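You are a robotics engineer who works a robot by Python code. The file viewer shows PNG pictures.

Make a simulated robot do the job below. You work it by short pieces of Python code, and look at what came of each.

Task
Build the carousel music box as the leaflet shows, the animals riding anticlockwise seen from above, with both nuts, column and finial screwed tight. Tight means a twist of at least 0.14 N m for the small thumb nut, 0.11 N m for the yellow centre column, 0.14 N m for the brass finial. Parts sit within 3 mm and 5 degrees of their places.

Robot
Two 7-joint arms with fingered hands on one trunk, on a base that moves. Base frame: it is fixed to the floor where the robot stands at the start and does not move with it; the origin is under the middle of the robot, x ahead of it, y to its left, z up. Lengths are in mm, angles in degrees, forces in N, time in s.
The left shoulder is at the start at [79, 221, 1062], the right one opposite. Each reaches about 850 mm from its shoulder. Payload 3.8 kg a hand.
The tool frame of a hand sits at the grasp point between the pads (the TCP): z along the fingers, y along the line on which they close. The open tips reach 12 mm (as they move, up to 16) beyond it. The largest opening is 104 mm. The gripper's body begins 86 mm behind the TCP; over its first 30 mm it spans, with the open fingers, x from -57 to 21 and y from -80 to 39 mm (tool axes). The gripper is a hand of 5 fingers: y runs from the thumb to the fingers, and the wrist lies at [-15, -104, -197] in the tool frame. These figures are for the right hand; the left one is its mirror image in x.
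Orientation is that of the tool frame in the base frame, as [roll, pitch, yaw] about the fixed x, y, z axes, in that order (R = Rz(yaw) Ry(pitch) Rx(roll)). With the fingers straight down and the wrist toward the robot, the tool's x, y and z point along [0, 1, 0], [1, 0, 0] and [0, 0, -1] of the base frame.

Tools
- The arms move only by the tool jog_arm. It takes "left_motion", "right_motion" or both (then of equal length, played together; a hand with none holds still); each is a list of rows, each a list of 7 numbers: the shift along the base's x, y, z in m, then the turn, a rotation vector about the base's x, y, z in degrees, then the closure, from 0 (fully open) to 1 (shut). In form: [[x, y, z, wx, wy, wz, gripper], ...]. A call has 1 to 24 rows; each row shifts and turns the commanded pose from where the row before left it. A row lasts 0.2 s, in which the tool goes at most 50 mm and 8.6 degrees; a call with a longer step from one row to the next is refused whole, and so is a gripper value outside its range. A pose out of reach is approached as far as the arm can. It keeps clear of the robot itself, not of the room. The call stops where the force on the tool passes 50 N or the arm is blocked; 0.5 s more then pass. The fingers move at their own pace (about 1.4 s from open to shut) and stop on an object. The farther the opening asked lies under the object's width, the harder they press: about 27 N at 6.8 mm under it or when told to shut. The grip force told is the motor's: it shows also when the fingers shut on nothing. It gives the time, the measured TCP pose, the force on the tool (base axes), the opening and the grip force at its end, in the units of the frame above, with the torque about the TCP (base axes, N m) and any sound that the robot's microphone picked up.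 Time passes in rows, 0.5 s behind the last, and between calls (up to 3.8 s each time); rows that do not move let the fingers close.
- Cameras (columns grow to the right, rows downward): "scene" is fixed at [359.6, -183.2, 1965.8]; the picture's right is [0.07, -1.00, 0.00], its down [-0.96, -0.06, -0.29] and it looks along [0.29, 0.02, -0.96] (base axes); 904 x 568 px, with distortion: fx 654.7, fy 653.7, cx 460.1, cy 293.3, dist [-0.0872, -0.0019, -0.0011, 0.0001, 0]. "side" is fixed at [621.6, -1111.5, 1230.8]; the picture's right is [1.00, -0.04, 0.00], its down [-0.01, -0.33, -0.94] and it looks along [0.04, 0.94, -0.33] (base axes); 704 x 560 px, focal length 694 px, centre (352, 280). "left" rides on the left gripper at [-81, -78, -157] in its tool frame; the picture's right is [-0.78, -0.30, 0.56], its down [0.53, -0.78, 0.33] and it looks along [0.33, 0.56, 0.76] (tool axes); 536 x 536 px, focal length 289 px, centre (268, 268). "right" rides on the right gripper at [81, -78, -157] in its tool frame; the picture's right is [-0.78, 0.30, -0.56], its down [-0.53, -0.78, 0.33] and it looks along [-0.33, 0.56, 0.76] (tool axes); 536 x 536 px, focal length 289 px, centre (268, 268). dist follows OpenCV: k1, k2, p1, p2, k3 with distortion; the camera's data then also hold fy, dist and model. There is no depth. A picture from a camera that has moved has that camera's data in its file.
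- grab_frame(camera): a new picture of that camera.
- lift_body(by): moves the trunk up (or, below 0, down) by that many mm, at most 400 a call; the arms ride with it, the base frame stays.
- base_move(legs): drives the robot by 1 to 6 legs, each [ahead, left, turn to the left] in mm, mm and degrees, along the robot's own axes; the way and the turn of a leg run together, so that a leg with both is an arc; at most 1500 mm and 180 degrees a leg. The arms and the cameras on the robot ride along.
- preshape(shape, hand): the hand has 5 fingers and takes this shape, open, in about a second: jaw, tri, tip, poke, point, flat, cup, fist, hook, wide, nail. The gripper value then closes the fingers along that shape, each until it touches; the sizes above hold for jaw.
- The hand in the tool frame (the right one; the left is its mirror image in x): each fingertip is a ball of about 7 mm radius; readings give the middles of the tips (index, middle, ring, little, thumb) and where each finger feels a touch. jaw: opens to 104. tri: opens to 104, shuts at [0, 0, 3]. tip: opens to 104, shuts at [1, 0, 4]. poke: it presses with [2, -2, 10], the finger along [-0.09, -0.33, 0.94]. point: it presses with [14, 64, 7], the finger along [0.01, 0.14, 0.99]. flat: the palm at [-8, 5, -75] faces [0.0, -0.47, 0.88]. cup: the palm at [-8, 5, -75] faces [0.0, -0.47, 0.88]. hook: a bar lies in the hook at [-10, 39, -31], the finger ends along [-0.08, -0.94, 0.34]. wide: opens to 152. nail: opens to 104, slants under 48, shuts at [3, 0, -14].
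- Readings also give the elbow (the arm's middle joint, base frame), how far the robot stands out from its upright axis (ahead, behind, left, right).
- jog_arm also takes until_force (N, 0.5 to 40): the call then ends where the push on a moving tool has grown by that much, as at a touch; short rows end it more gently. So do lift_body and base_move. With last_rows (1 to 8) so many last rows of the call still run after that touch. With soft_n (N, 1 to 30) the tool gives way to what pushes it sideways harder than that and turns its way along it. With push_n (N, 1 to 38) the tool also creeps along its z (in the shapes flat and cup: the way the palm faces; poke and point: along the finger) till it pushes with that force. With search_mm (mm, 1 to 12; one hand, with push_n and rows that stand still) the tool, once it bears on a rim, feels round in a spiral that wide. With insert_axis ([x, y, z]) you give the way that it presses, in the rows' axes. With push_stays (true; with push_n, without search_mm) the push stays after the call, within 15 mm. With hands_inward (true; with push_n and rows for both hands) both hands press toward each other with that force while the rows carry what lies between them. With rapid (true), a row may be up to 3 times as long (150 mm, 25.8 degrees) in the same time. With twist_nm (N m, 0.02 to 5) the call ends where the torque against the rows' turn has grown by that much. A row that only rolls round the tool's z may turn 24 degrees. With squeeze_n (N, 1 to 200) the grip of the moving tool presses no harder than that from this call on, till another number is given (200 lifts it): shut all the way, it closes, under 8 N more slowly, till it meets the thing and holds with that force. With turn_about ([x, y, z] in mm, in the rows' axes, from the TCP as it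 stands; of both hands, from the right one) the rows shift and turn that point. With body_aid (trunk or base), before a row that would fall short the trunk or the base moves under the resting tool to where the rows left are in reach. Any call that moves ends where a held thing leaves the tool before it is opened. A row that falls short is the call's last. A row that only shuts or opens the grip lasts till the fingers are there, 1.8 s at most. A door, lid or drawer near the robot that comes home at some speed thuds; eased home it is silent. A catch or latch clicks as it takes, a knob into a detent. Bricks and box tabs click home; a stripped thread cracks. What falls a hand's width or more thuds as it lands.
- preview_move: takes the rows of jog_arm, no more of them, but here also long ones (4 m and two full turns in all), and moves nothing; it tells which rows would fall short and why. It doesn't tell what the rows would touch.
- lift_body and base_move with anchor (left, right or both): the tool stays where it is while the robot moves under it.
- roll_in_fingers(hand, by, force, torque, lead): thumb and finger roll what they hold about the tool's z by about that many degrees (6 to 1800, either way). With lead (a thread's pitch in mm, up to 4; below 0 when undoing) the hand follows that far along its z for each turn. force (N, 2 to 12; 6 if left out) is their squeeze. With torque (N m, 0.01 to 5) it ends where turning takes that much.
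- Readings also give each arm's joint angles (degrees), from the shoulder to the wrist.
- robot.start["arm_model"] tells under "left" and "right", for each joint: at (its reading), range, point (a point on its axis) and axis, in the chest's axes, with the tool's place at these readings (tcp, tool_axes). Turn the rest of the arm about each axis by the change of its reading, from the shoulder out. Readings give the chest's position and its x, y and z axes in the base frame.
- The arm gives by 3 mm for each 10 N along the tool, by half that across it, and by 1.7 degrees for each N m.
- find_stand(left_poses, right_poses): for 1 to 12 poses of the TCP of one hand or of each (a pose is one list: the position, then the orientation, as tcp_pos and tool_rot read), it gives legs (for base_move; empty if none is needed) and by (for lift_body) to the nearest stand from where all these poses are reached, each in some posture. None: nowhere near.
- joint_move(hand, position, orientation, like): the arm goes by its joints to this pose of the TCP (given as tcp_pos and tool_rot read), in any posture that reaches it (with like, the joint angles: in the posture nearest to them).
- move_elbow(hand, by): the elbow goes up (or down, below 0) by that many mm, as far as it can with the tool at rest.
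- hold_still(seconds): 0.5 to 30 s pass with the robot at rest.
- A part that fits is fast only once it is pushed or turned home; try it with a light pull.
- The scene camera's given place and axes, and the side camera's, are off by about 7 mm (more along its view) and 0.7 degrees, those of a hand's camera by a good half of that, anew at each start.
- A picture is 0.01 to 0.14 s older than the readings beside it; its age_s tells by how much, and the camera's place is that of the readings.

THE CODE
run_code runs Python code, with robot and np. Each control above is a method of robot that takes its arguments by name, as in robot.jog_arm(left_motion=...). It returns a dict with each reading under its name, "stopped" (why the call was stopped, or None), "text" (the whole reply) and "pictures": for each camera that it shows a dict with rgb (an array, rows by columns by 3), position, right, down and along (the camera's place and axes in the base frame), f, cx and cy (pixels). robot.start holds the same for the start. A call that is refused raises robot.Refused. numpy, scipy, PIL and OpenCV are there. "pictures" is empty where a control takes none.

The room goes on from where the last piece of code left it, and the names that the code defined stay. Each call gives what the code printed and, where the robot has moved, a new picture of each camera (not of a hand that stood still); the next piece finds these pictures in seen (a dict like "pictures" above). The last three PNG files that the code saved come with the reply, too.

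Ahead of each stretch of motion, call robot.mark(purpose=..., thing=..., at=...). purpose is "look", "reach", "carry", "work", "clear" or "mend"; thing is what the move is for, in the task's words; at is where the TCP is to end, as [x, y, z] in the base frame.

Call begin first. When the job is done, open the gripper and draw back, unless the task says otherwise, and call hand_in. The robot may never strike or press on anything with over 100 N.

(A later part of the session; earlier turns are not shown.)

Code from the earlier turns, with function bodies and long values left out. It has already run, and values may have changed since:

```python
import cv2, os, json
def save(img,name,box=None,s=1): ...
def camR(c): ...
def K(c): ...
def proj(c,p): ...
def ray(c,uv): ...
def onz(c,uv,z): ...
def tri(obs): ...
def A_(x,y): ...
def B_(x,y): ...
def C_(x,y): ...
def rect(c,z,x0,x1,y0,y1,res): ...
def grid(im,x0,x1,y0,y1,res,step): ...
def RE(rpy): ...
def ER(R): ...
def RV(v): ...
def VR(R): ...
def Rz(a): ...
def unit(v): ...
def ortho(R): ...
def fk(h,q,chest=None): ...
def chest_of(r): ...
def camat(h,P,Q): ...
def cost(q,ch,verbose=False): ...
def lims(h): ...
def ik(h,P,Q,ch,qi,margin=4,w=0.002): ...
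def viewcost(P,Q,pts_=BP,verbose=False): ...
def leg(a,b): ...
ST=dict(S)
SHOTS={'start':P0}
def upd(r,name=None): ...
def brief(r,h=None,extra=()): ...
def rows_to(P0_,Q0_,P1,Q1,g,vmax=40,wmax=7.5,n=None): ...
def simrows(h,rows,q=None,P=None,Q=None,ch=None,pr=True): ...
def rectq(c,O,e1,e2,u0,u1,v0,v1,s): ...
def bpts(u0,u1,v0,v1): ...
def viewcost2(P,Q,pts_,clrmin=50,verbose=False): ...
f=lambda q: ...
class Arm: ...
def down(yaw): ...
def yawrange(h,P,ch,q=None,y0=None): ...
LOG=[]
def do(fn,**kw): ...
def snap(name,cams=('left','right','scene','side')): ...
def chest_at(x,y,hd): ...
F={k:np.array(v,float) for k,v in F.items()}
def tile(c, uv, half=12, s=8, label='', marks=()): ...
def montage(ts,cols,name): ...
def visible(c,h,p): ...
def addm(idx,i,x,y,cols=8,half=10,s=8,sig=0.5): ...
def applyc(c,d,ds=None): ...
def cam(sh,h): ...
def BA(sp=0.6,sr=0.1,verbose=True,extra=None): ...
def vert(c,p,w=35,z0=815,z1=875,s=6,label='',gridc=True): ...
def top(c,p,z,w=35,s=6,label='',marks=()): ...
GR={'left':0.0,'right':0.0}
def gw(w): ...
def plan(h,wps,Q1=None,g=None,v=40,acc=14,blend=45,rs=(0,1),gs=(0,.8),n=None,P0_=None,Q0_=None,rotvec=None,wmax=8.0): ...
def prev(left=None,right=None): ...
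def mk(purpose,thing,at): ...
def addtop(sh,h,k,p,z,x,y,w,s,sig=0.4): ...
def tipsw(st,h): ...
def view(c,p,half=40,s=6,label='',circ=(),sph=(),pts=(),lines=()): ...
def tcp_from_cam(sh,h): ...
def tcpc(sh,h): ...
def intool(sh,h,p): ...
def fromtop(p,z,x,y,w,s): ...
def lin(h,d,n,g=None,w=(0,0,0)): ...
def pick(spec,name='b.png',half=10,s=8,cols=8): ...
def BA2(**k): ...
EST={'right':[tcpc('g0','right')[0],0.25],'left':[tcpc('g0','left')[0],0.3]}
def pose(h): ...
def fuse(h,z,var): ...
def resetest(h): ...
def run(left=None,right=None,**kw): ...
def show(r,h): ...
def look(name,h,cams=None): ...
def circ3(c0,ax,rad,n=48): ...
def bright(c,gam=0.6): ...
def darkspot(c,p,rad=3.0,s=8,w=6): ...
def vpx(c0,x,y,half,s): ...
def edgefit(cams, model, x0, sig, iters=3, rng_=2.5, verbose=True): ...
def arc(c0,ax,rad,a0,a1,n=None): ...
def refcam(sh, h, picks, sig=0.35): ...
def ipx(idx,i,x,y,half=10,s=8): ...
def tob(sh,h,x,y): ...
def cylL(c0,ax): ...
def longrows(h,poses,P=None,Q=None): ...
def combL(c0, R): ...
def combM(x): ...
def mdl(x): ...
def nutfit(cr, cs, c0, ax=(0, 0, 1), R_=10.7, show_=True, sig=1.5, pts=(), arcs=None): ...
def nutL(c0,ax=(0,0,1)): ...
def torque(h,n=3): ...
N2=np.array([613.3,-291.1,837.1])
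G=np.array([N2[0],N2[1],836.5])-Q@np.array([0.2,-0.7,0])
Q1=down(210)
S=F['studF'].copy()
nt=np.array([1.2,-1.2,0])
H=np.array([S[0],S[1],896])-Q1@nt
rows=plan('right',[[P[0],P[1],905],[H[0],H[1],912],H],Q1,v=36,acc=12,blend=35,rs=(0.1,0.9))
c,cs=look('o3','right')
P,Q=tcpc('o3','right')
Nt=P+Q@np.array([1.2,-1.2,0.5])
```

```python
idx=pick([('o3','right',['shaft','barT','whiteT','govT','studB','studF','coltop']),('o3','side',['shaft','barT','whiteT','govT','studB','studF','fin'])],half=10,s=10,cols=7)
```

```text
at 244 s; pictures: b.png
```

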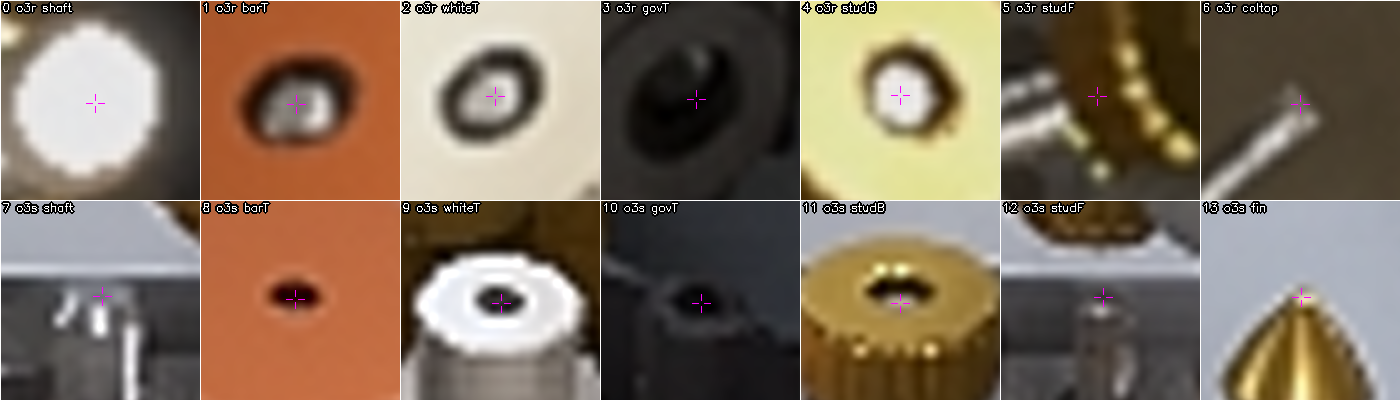

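```python
c=refcam('o3','right',[(F['shaft'],ipx(idx,0,88,99,10,10)),(F['barT'],ipx(idx,1,298,101,10,10)),(F['whiteT'],ipx(idx,2,493,94,10,10)),(F['studB'],ipx(idx,4,901,95,10,10))])
Nt,res=tri([(c,vpx((270,323),236,247,50,5)),(cs,vpx((407,404),736,147,25,10))]); print(Nt,res,intool('o3','right',Nt))
P,Q=tcpc('o3','right'); print(P)
Nb=Nt-[0,0,14]; Nk=Nt-[0,0,10]
montage([view(c,Nt,31,8,'nut2',circ=[(Nt,10),(Nt,3),(Nk,10),(Nb,7),(S,2.5),(S-[0,0,10],2.5)],pts=[Nt,S]),view(cs,S+[0,0,10],31,8,'side',circ=[(Nt,10),(Nk,10),(Nb,7),(S,2.5)],pts=[Nt,S])],2,'a.png')
```

```text
refcam shift [ 0.22  0.05  0.24 -0.02  0.02  0.03] res [ 0.4  0.2 -0.2  0.   0.1 -0.2 -0.3 -0.1]
[ 700.99 -501.32  894.8 ] [array([-0.1, -0.2]), array([ 0.1, -0. ])] [ 3.18 -1.78  0.25]
[ 702.86 -498.19  895.02]
at 244 s; pictures: a.png
```

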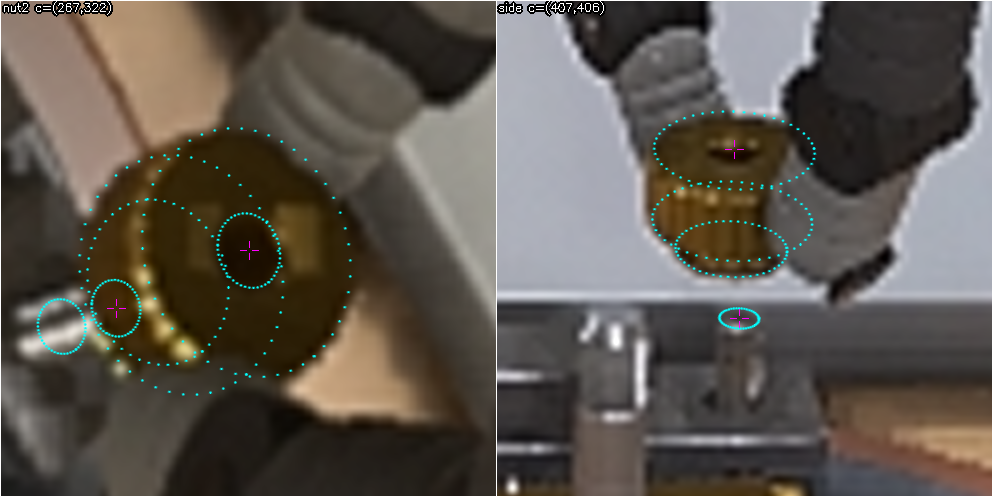

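```python
EST['right']=[tcpc('o3','right')[0].copy(),0.3]
d=np.r_[(S-Nt)[:2],0]; print(d)
rows=lin('right',d+[0,0,-6],2)+lin('right',[0,0,-15],10)
r=run(right=rows,until_force=2.5)
c,cs=look('o4','right')
P,Q=tcpc('o4','right'); print(P)
Nt=P+Q@np.array([3.18,-1.78,0.25]);Nb=Nt-[0,0,14]; Nk=Nt-[0,0,10]; print(Nt)
montage([view(c,Nt,31,8,'nut2',circ=[(Nt,10),(Nt,3),(Nk,10),(Nb,7),(S,2.5),(S-[0,0,10],2.5)],pts=[Nt,S]),view(cs,S+[0,0,0],31,8,'side',circ=[(Nt,10),(Nk,10),(Nb,7),(S,2.5)],pts=[Nt,S])],2,'a.png')
```

```text
[1.46 1.47 0.  ]
t246.9 right [704.0, -495.5, 876.4] [-179.8, -0.3, -150.0] F [1.6, 0.1, -1.3] M [0.0, -0.03, 0.0] w 15.7 g 9.2 | stop: stopped in row 12 (right hand): the force on the tool changed by as much as was asked; the commanded pose now lies on the row's line, as far along as the tool got
   tips [1.0, 13.2, 4.3] [-8.5, -1.2, -58.7] [0.7, -17.2, 2.9] q [78.3, 24.4, -74.2, 60.8, 108.4, -86.6, -87.5] elb [482.8, -735.8, 1092.1]
   * right_touch : [[2.2, 9.1, 4.3], None, None, None, [0.5, -12.2, 3.1]]
   est [ 704.  -495.5  876.4] 0.89
[ 703.82 -496.46  876.63]
[ 701.96 -499.6   876.4 ]
at 247 s; pictures: scene, right, side, a.png
```

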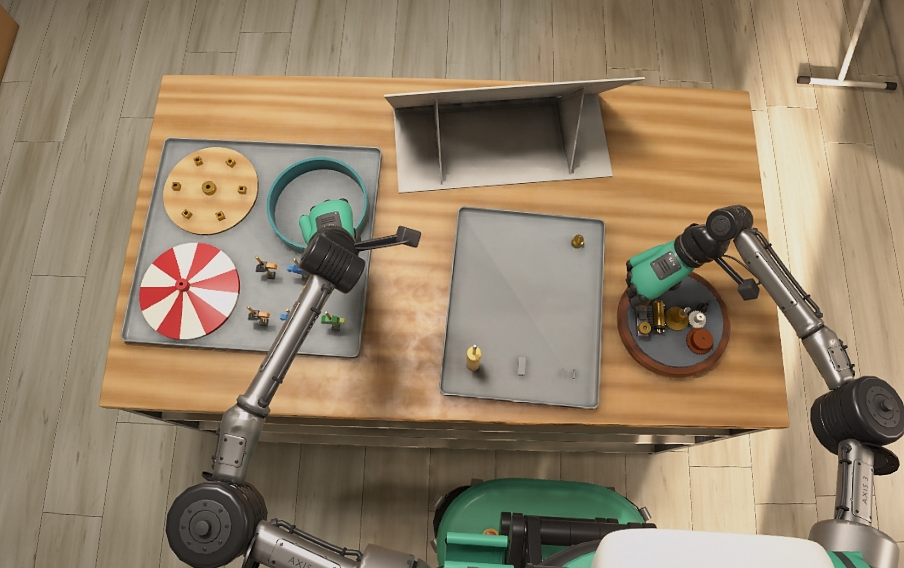

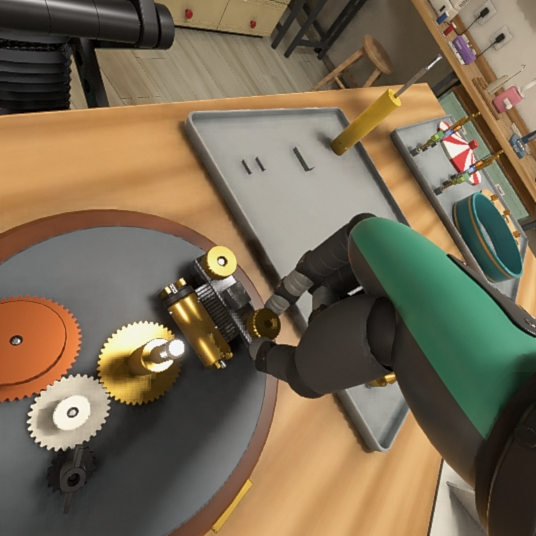

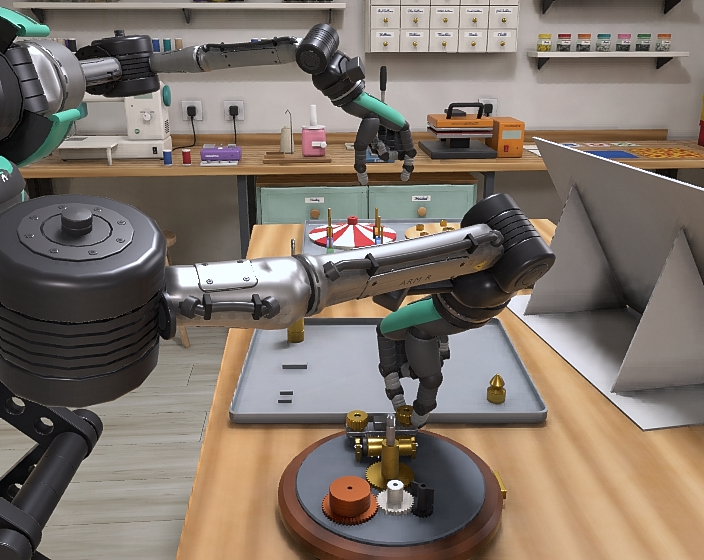

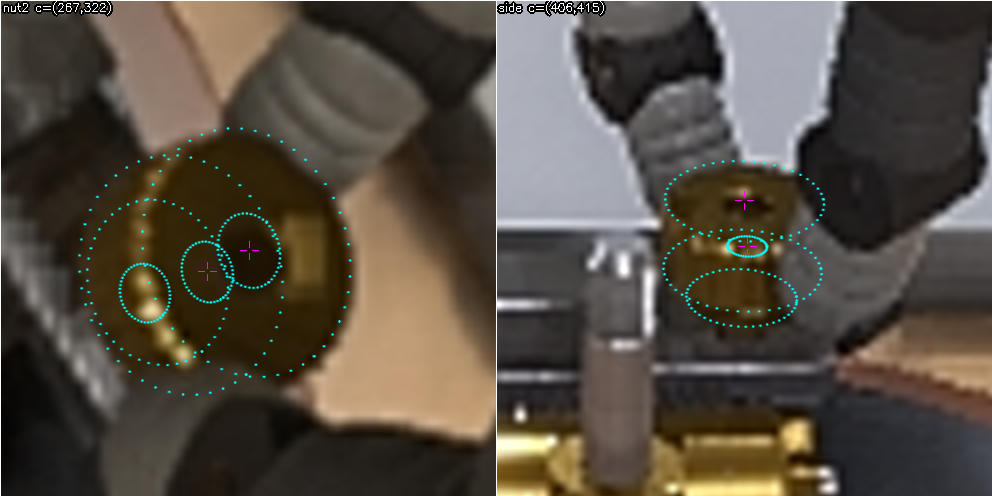

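```python
mk('work','screw the second thumb nut down',[703.5,-497.5,872])
r=do('roll_in_fingers',hand='right',by=400,lead=1.5,force=6,torque=0.05); show(r,'right'); resetest('right')
c,cs=look('o5','right')
P,Q=tcpc('o5','right'); print(P, intool('o5','right',S))
Nt=np.array([S[0],S[1],874.7]);Nb=Nt-[0,0,14]; Nk=Nt-[0,0,10]
montage([view(c,Nt,31,8,'nut2',circ=[(Nt,10),(Nt,3)],pts=[Nt]),view(cs,S+[0,0,0],31,8,'side',circ=[(Nt,10),(S,2.5)],pts=[Nt])],2,'a.png')
```

```text
t249.9 right [703.8, -496.9, 875.4] [-179.8, -0.2, -150.1] F [0.7, 0.0, -0.4] M [-0.01, -0.02, 0.0] w 25.5 g 0.1 | stop: the twist at the wrist rose to the torque asked for
   tips [0.3, 16.7, 3.6] [-7.2, -3.3, -50.8] [0.7, -20.7, 1.9] q [78.2, 24.6, -74.1, 61.0, 108.4, -86.5, -87.4] elb [480.4, -737.2, 1089.9]
   * fingers rolled : 35.0
   * strokes : 1
[ 703.45 -497.38  875.9 ] [ 2.08 -1.62  5.95]
at 250 s; pictures: scene, right, side, a.png
```

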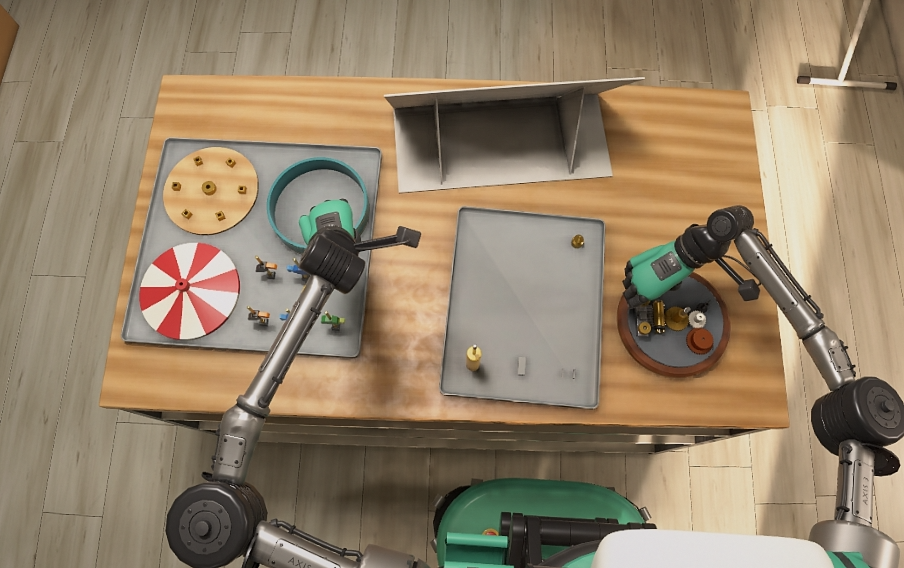

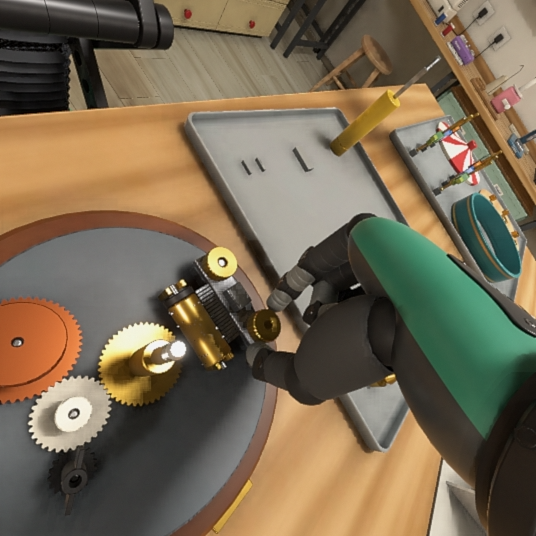

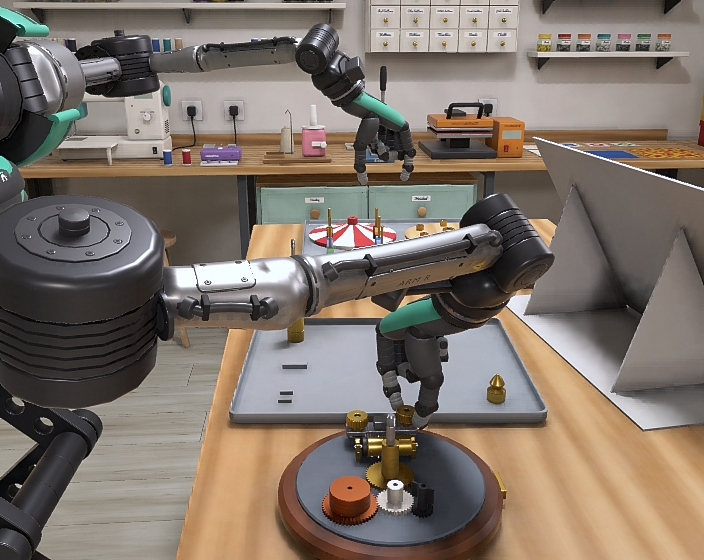

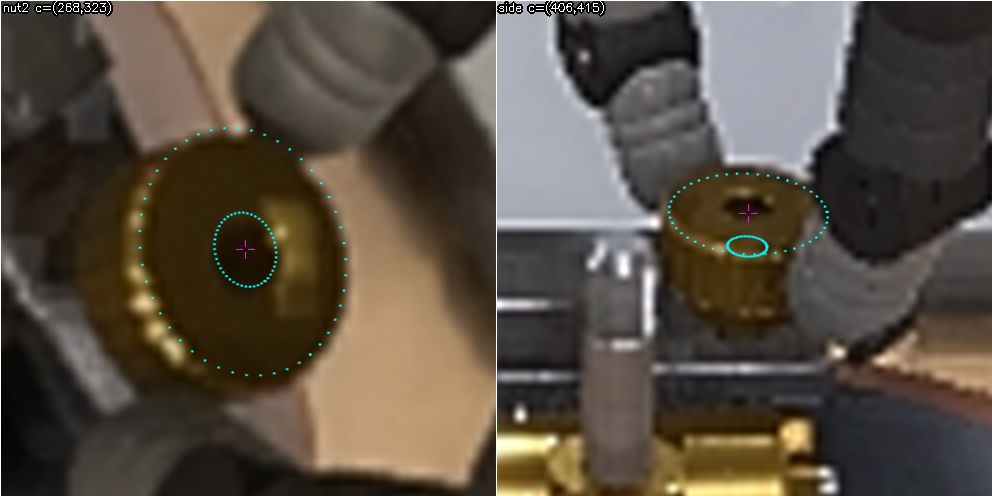

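```python
for fn,kw,r in LOG:
    if fn=='roll_in_fingers': print(kw,r['time'],r.get('fingers rolled'),r.get('strokes'),r['right_tcp_pos'],r['stopped'])
P,Q=pose('right'); GR['right']=gw(25.5)
d=Q@np.array([1.8,-0.2,0]); d[2]=0
r=run(right=lin('right',d,1))
r=do('roll_in_fingers',hand='right',by=720,lead=1.5,force=6,torque=0.08); show(r,'right'); resetest('right')
c,cs=look('o6','right')
P,Q=tcpc('o6','right'); print(P, intool('o6','right',S))
Nt=np.array([S[0],S[1],872.5]);Nb=Nt-[0,0,14]; Nk=Nt-[0,0,10]
montage([view(c,Nt,31,8,'nut2',circ=[(Nt,10),(Nt,3)],pts=[Nt]),view(cs,S+[0,0,0],31,8,'side',circ=[(Nt,10),(S,2.5)],pts=[Nt])],2,'a.png')
```

```text
{'hand': 'right', 'by': 720, 'lead': 1.0, 'force': 6, 'torque': 0.19} 190.2 722.0 18 [651.7, -501.4, 874.0] None
{'hand': 'right', 'by': 1080, 'lead': 1.0, 'force': 6, 'torque': 0.05} 210.8 338.0 9 [653.5, -502.1, 872.3] the twist at the wrist rose to the torque asked for
{'hand': 'right', 'by': 400, 'lead': 1.5, 'force': 6, 'torque': 0.05} 249.9 35.0 1 [703.8, -496.9, 875.4] the twist at the wrist rose to the torque asked for
t250.8 right [701.6, -497.1, 877.8] [-179.8, -0.1, -150.1] F [0.6, 0.8, -0.8] M [0.0, 0.0, 0.02] w 23.8 g 0.1 | stop: None
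   tips [-0.1, 19.0, 4.2] [-9.3, -3.4, -47.2] [0.1, -20.7, 3.8] q [78.1, 25.0, -74.0, 61.7, 108.4, -86.4, -87.1] elb [483.1, -742.2, 1088.1]
   est [ 701.86 -497.98  876.56] 0.53
t279.1 right [700.2, -500.6, 876.3] [-179.7, -0.2, 109.1] F [0.8, -0.1, 0.8] M [-0.01, 0.0, -0.01] w 23.3 g 0.0 | stop: the twist at the wrist rose to the torque asked for
   tips [0.8, 19.1, 4.1] [-8.3, -2.4, -59.5] [-2.6, -17.6, 1.8] q [67.4, 43.0, -72.3, 107.7, 43.7, -66.3, 46.1] elb [423.7, -823.0, 1065.3]
   * right_mean force : [0.24, -0.33, 0.85]
   * right_touch : [[-0.1, 11.6, 3.9], None, None, None, [0.6, -16.8, 9.8]]
   * fingers rolled : 218.0
   * strokes : 5
[ 700.6  -500.51  876.57] [-0.03  2.    6.61]
at 279 s; pictures: scene, right, side, a.png
```

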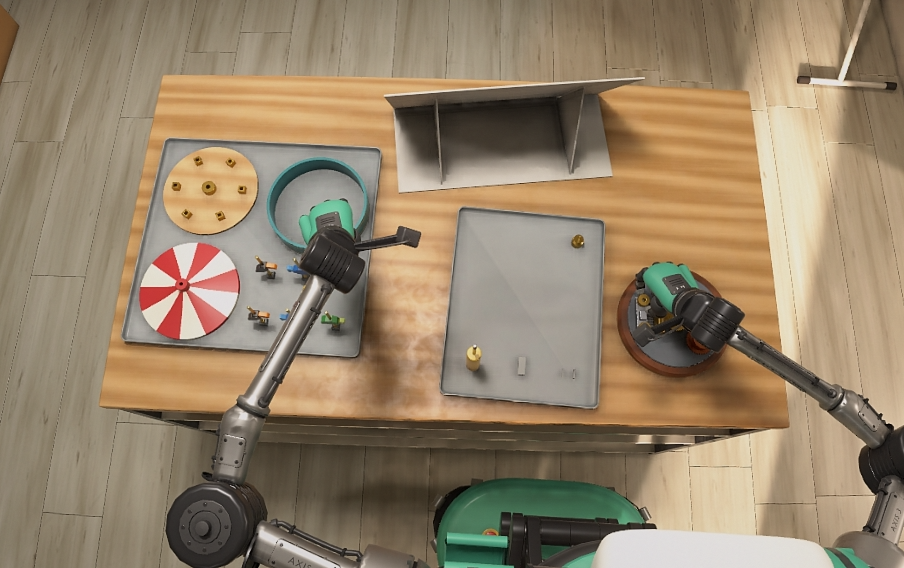

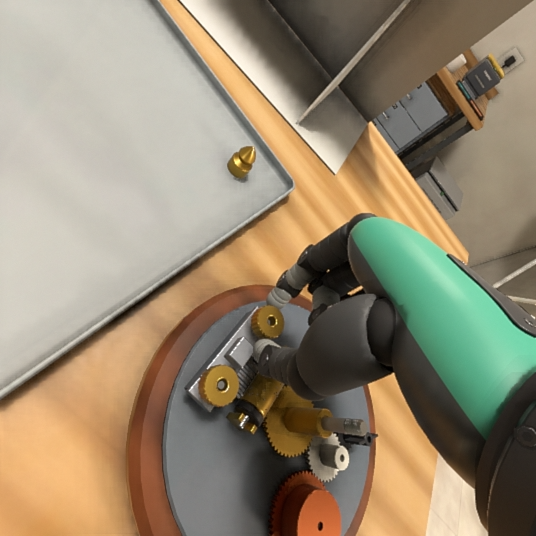

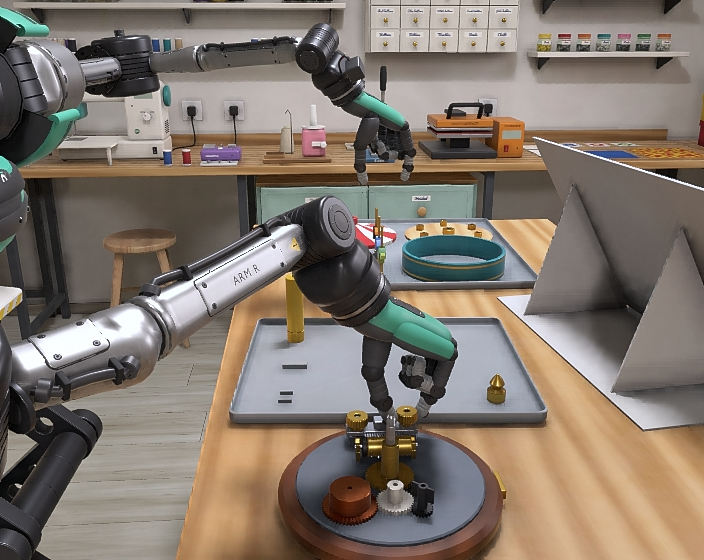

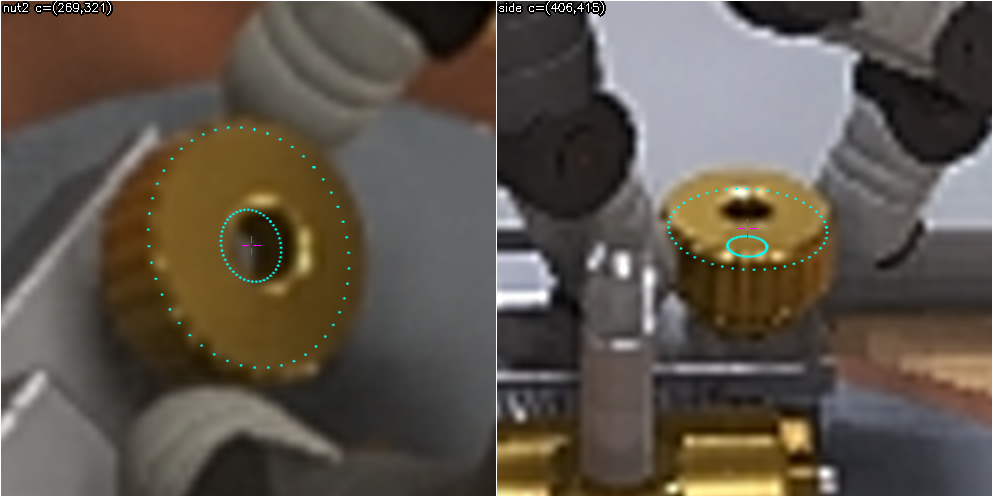

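```python
idx=pick([('o6','right',['shaft','barT','whiteT','studB','fin','studF'])],half=10,s=10,cols=6)
SB=F['studB']
Nt=np.array([S[0],S[1],875.0]); NB=np.array([SB[0],SB[1],871.2])
def nutc(T): return [(T,10),(T,3),(T-[0,0,10],10),(T-[0,0,14],7)]
montage([view(c,Nt,31,8,'nutF',circ=nutc(Nt)[:2],pts=[Nt]),view(c,NB,31,8,'nutB',circ=nutc(NB)[:2],pts=[NB]),view(cs,Nt,31,8,'side F',circ=nutc(Nt)[:1],pts=[Nt]),view(cs,NB,31,8,'side B',circ=nutc(NB)[:1],pts=[NB])],2,'a.png')
```

```text
at 279 s; pictures: b.png, a.png
```

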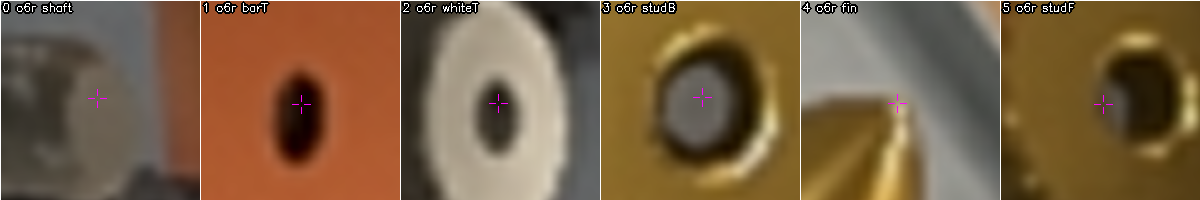

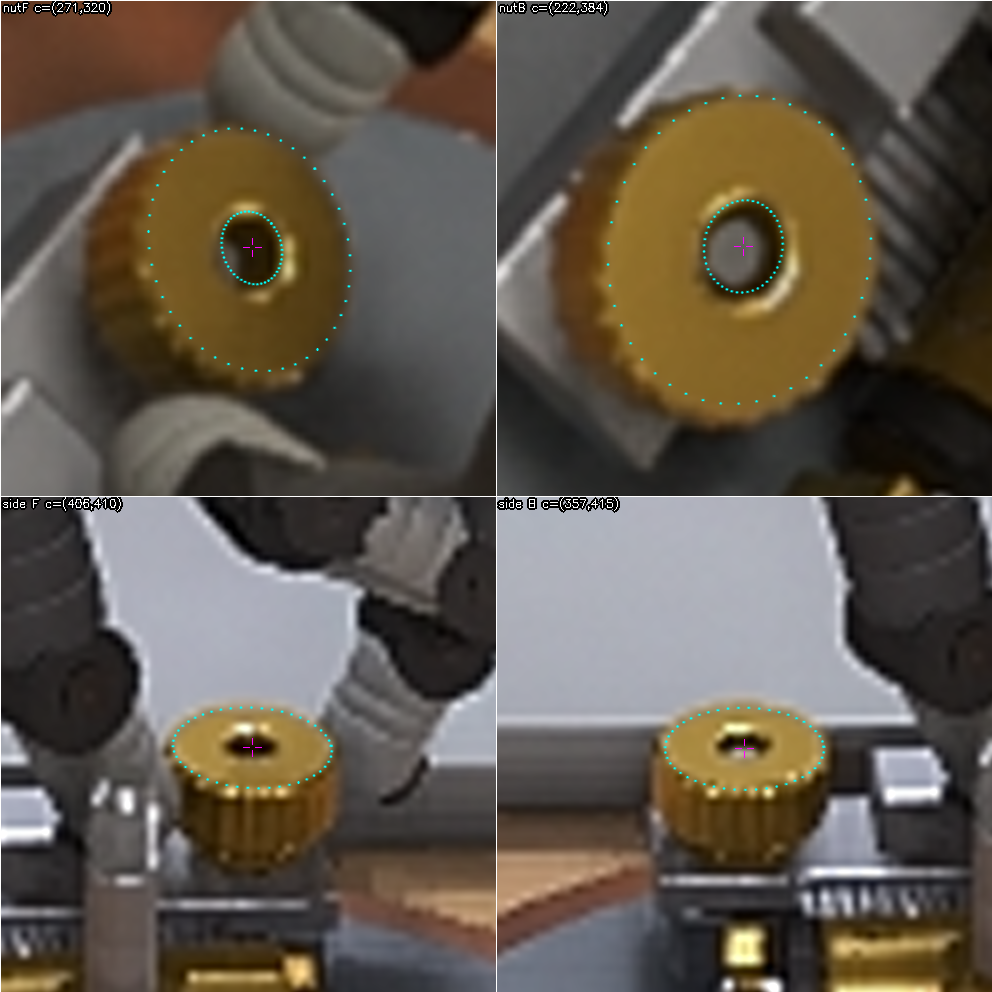

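```python
c=refcam('o6','right',[(F['barT'],ipx(idx,1,299,118,10,10)),(F['whiteT'],ipx(idx,2,497,117,10,10)),(F['studB'],ipx(idx,3,697,106,10,10)),(F['fin'],ipx(idx,4,899,104,10,10))])
EST['right']=[tcpc('o6','right')[0].copy(),0.3]
P,Q=pose('right'); print(P,intool('o6','right',Nt))
Q1=down(200); G=np.array([S[0],S[1],874.6])-Q1@np.array([0.3,-1.2,0])
GR['right']=gw(23.3)
mk('work','screw the second thumb nut down',G)
w=VR(Q1@Q.T); print(w,G-P)
d=G-P
rows=lin('right',[d[0],d[1]*0.5,0.5],2,g=gw(27),w=w*0.2)+lin('right',[0,d[1]*0.5,d[2]-0.5],10,g=gw(27),w=w*0.8)
r=run(right=rows)
c,cs=look('o7','right'); print(intool('o7','right',Nt))
montage([view(c,Nt,31,8,'nutF',circ=nutc(Nt)[:2],pts=[Nt]),view(cs,Nt,31,8,'side F',circ=nutc(Nt)[:1],pts=[Nt])],2,'a.png')
```

```text
refcam shift [ 0.54  0.05 -0.26 -0.01  0.    0.06] res [ 0.   0.   0.  -0.3  0.1  0.1 -0.1  0.1]
[ 701.18 -500.39  876.32] [0.08 1.39 1.32]
[ 0.21 -0.34 90.9 ] [ 1.14  1.77 -1.72]
t281.9 right [702.6, -498.3, 875.3] [179.6, 0.3, -159.6] F [-0.6, -0.6, 0.0] M [-0.01, -0.02, -0.02] w 27.2 g 0.1 | stop: None
   tips [0.9, 20.8, 3.6] [-8.9, -3.4, -46.9] [-0.2, -20.9, 3.1] q [73.0, 28.5, -67.6, 68.1, 103.3, -82.3, -77.5] elb [466.7, -759.6, 1073.4]
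   est [ 702.5  -498.41  875.05] 0.72
[-0.05 -0.82 -0.11]
at 282 s; pictures: scene, right, side, a.png
```

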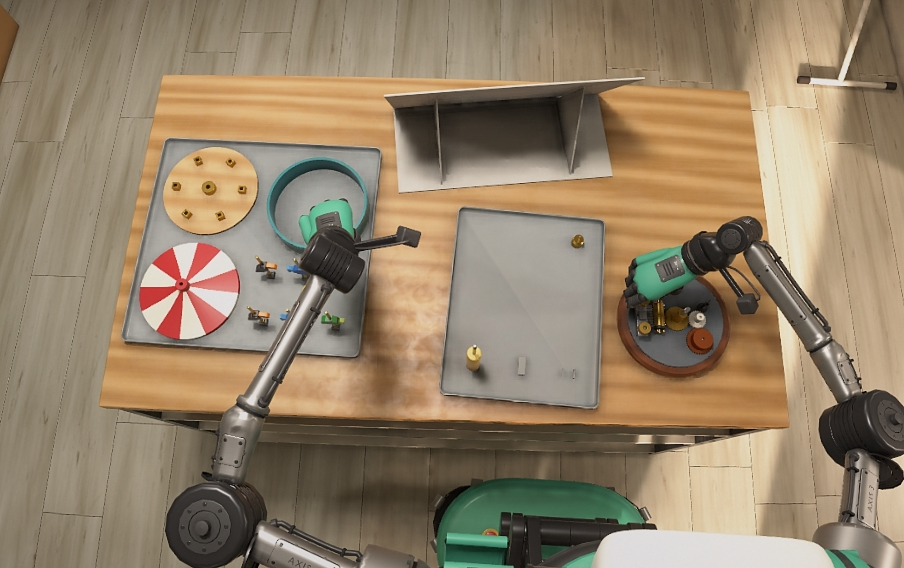

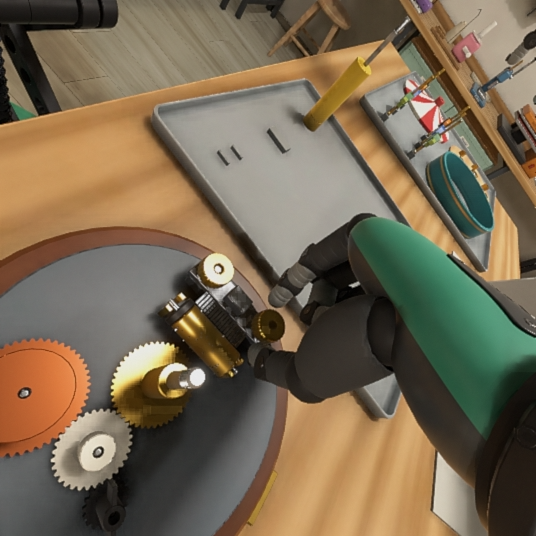

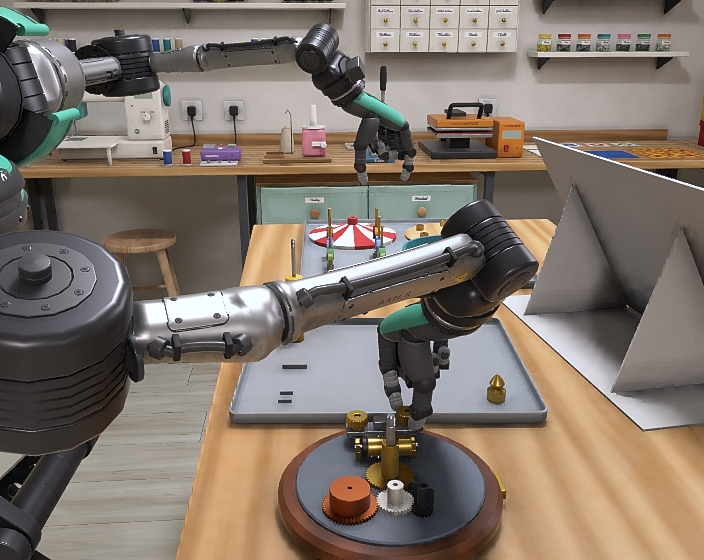

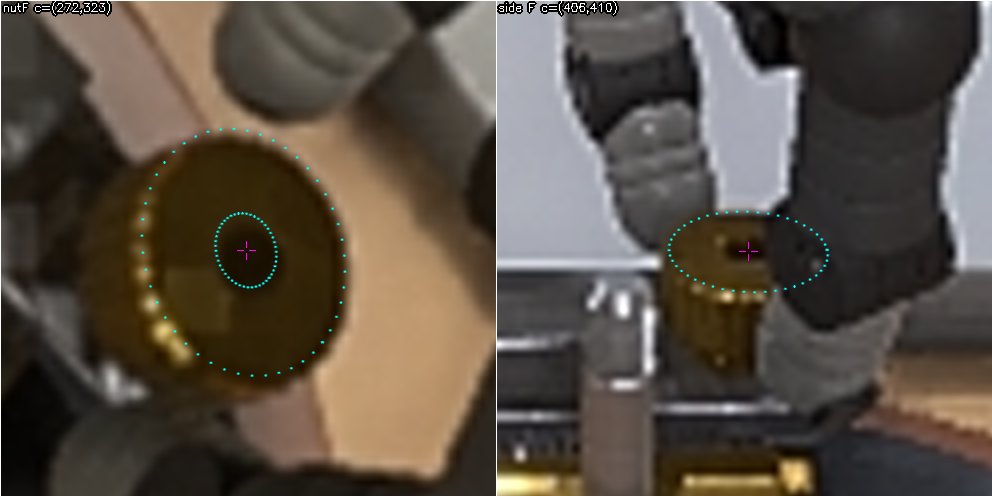

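```python
r=do('roll_in_fingers',hand='right',by=840,lead=1.5,force=6); show(r,'right'); resetest('right')
c,cs=look('o8','right')
Nt=np.array([S[0],S[1],871.2]); print(intool('o8','right',Nt))
montage([view(c,Nt,31,8,'nutF',circ=nutc(Nt)[:2],pts=[Nt]),view(cs,Nt,31,8,'side F',circ=nutc(Nt)[:1],pts=[Nt])],2,'a.png')
```

```text
t352.2 right [708.0, -487.7, 865.1] [-179.8, -0.3, 69.9] F [0.3, 0.1, -0.3] M [-0.01, 0.01, -0.01] w 31.1 g 0.0 | stop: it turns too hard, or the strokes slip, at about 0.23 N m
   tips [0.2, 23.3, 3.9] [-8.9, -3.4, -46.9] [-0.5, -23.3, 3.2] q [57.3, 25.4, -63.1, 101.2, 19.7, -95.8, 77.4] elb [437.7, -744.4, 1009.0]
   * right_mean force : [-0.11, 0.51, 0.16]
   * fingers rolled : 534.0
   * strokes : 13
[-13.48  -1.51  -6.1 ]
at 352 s; pictures: scene, right, side, a.png
```

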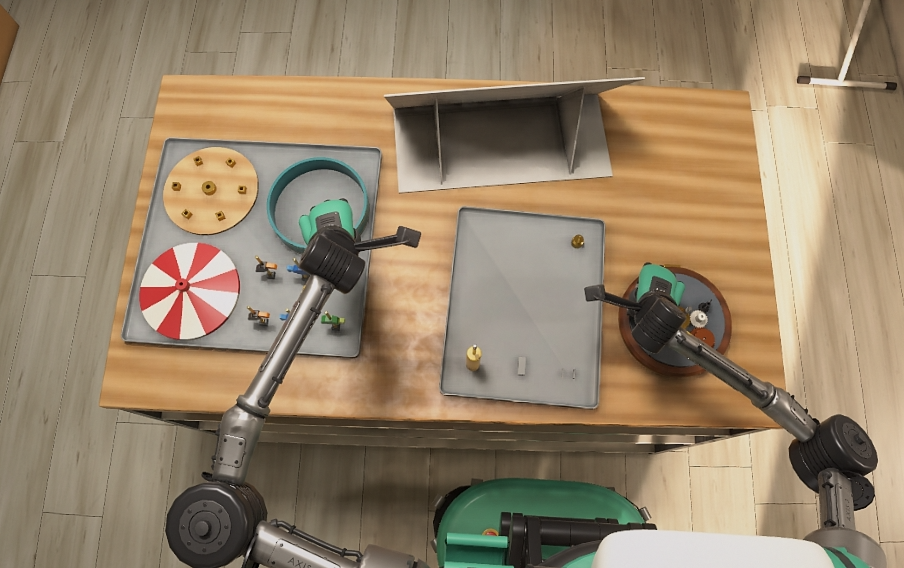

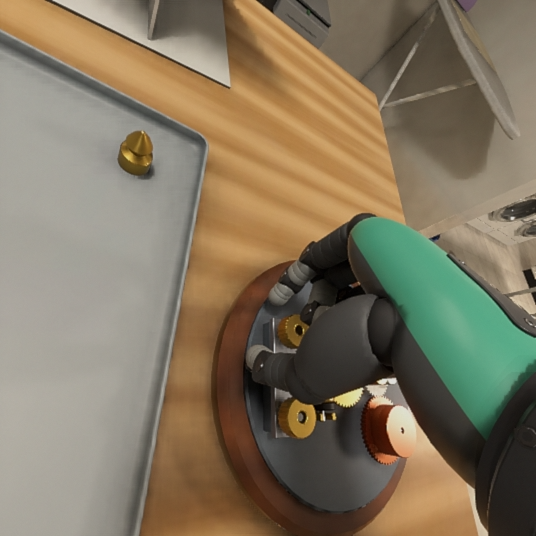

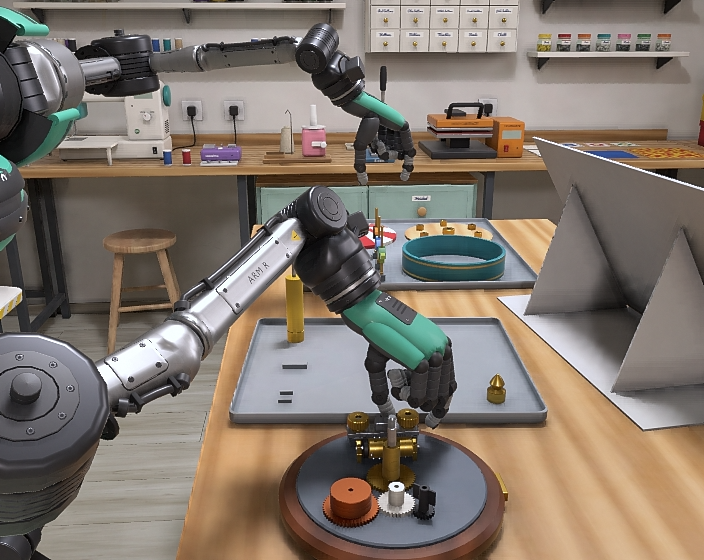

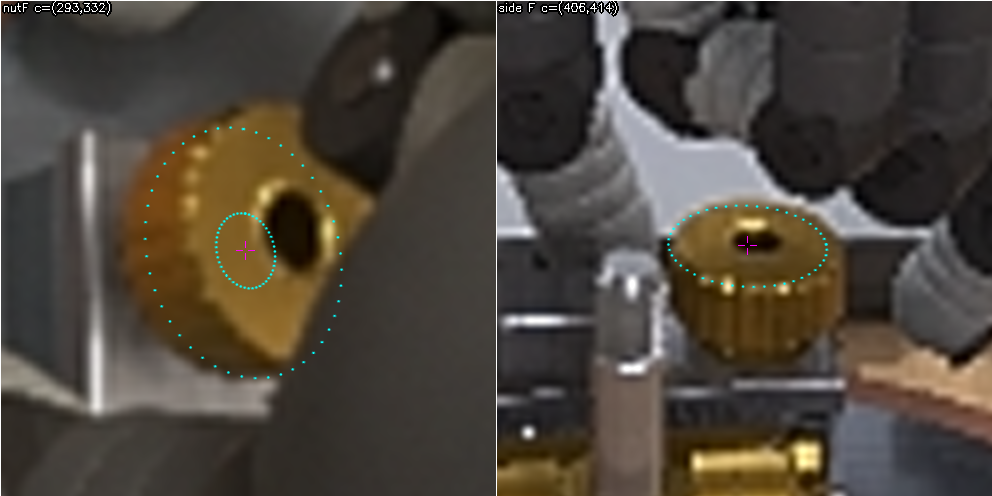

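```python
print(LOG[-1][2]['text'])
def crop(sh,cn,x0,y0,x1,y1,s):
    im=SHOTS[sh][cn]['rgb'][y0:y1,x0:x1]; return cv2.resize(im,None,fx=s,fy=s,interpolation=cv2.INTER_CUBIC)
save(np.vstack([crop('o7','side',270,390,520,560,4),crop('o8','side',270,390,520,560,4)]),'a.png')
save(crop('o8','right',200,240,440,536,4),'b.png')
```

```text
time: 352.2
left_tcp_pos: [719.0, 1.6, 1019.9]
left_tool_rot: [179.6, 0.0, 110.2]
left_ft_force: [-0.3, 1.0, 0.3]
left_mean force: [0.0, -0.05, 0.08]
left_moment: [-0.01, -0.01, -0.02]
left_width: 60.1
left_grasp_force: 0.1
left_shape: tip
left_fingertips: [[0.0, 37.4, 4.1], [9.1, -4.5, -47.2], [25.4, -7.4, -54.6], [37.2, -8.4, -61.7], [0.1, -36.4, 3.1]]
left_joint angles: [110.0, 78.9, -98.0, 101.8, 66.8, -67.7, 47.7]
left_elbow: [300.4, 79.8, 1184.9]
right_tcp_pos: [708.0, -487.7, 865.1]
right_tool_rot: [-179.8, -0.3, 69.9]
right_ft_force: [0.3, 0.1, -0.3]
right_mean force: [-0.11, 0.51, 0.16]
right_moment: [-0.01, 0.01, -0.01]
right_width: 31.1
right_grasp_force: 0.0
right_shape: tip
right_fingertips: [[0.2, 23.3, 3.9], [-8.9, -3.4, -46.9], [-25.0, -6.7, -56.3], [-37.6, -7.6, -62.6], [-0.5, -23.3, 3.2]]
right_joint angles: [57.3, 25.4, -63.1, 101.2, 19.7, -95.8, 77.4]
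right_elbow: [437.7, -744.4, 1009.0]
trunk travel left (down, up): [-248.0, 208.0]
robot x, y, heading: [174.5, -420.4, -0.3]
stands out: [600.0, 353.0, 565.0, 395.0]
chest position: [177.2, -420.8, 1176.6]
chest axes: [[0.9934, -0.0031, -0.1148], [0.0031, 1.0, -0.0001], [0.1148, -0.0003, 0.9934]]
fingers rolled: 534.0
strokes: 13
stopped: it turns too hard, or the strokes slip, at about 0.23 N m
at 352 s; pictures: a.png, b.png
```

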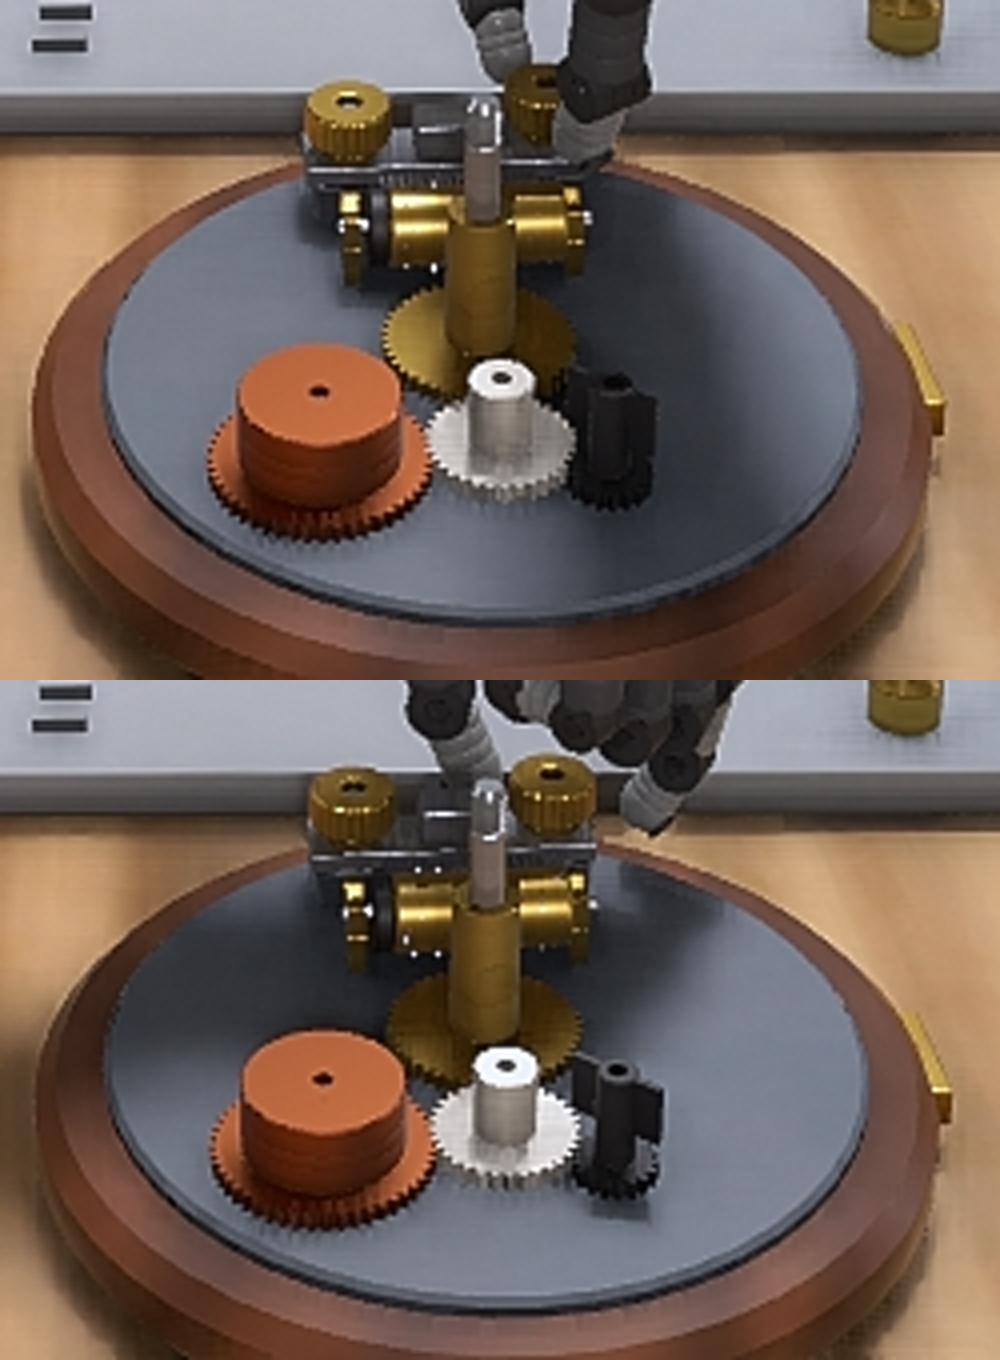

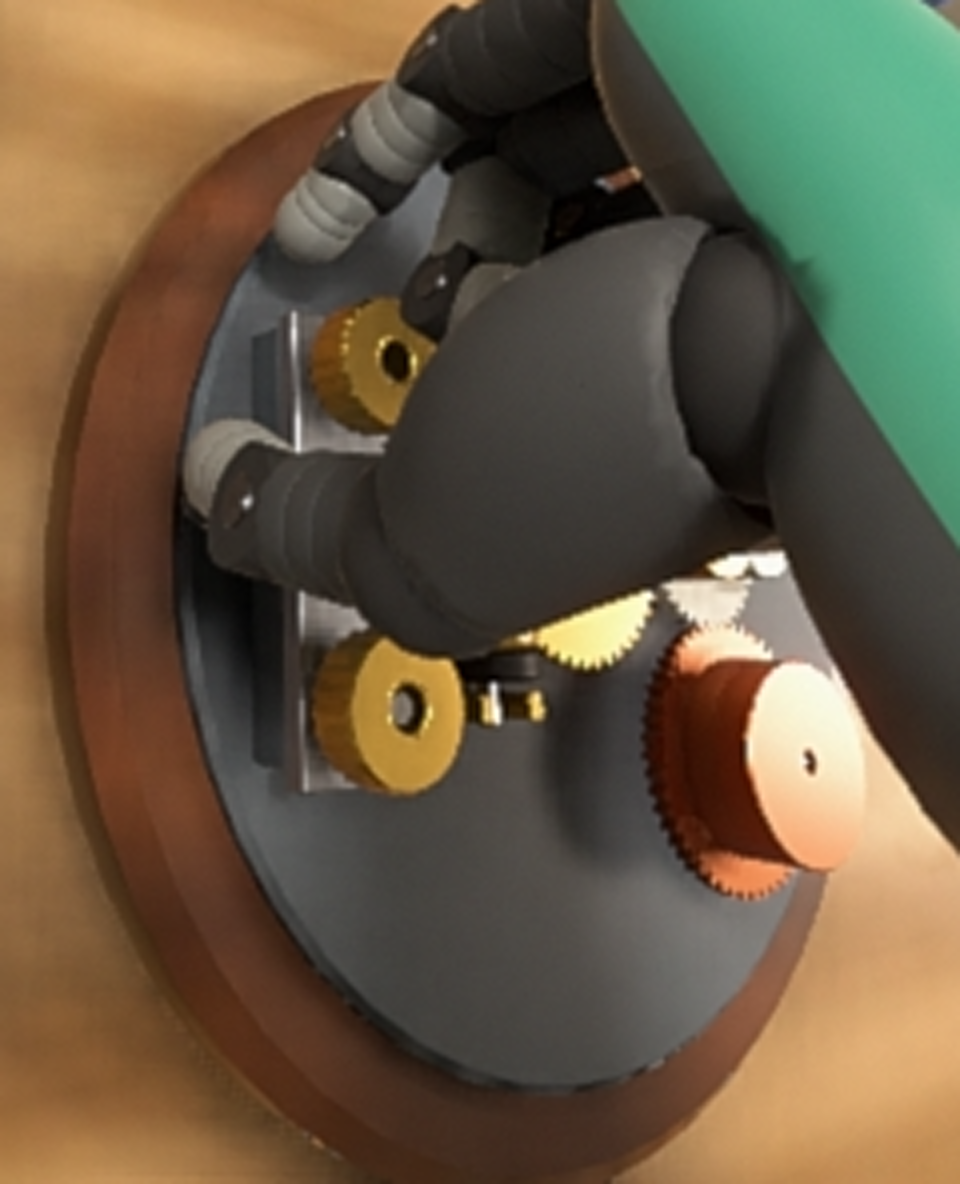

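```python
GR['right']=gw(31)
P,Q=pose('right'); Q1=down(222)
S2=S+[1.2,-3,0]
H=np.array([S2[0],S2[1],888])-Q1@np.array([0.3,-1.2,0])
mk('mend','second thumb nut: grip it anew',[H[0],H[1],873])
w=np.array([0,0,152.1]); w=VR(Q1@Q.T); print(w)
rows=lin('right',[0,0,12],1)+lin('right',[0,0,11],1)+lin('right',H-P-[0,0,23],7,w=w)
prev(right=rows)
r=run(right=rows)
c,cs=look('o9','right')
F0={k:v.copy() for k,v in F.items()}
for k in ['shaft','barT','whiteT','govT','studB','studF']: F[k]=F0[k]+[1.2,-3,0]
idx=pick([('o9','right',['shaft','barT','whiteT','govT','studB','studF','coltop']),('o9','side',['shaft','barT','whiteT','govT','studB','studF','fin'])],half=10,s=10,cols=7)
```

```text
[ -0.    -0.49 152.1 ]
every row is in reach
Traceback (most recent call last):
  File "code100", line 9, in <module>
    r=run(right=rows)
  File "code35", line 12, in run
    r=do('jog_arm',**{h+'_motion':R[h][i:i+24] for h in R},**kw)
  File "code18", line 4, in do
    r=getattr(robot,fn)(**kw); upd(r); LOG.append((fn,kw,{k:v for k,v in r.items() if k!='pictures'})); return r
Refused: row 3 steps farther than a row can; nothing moved
at 352 s; pictures: scene, side
```

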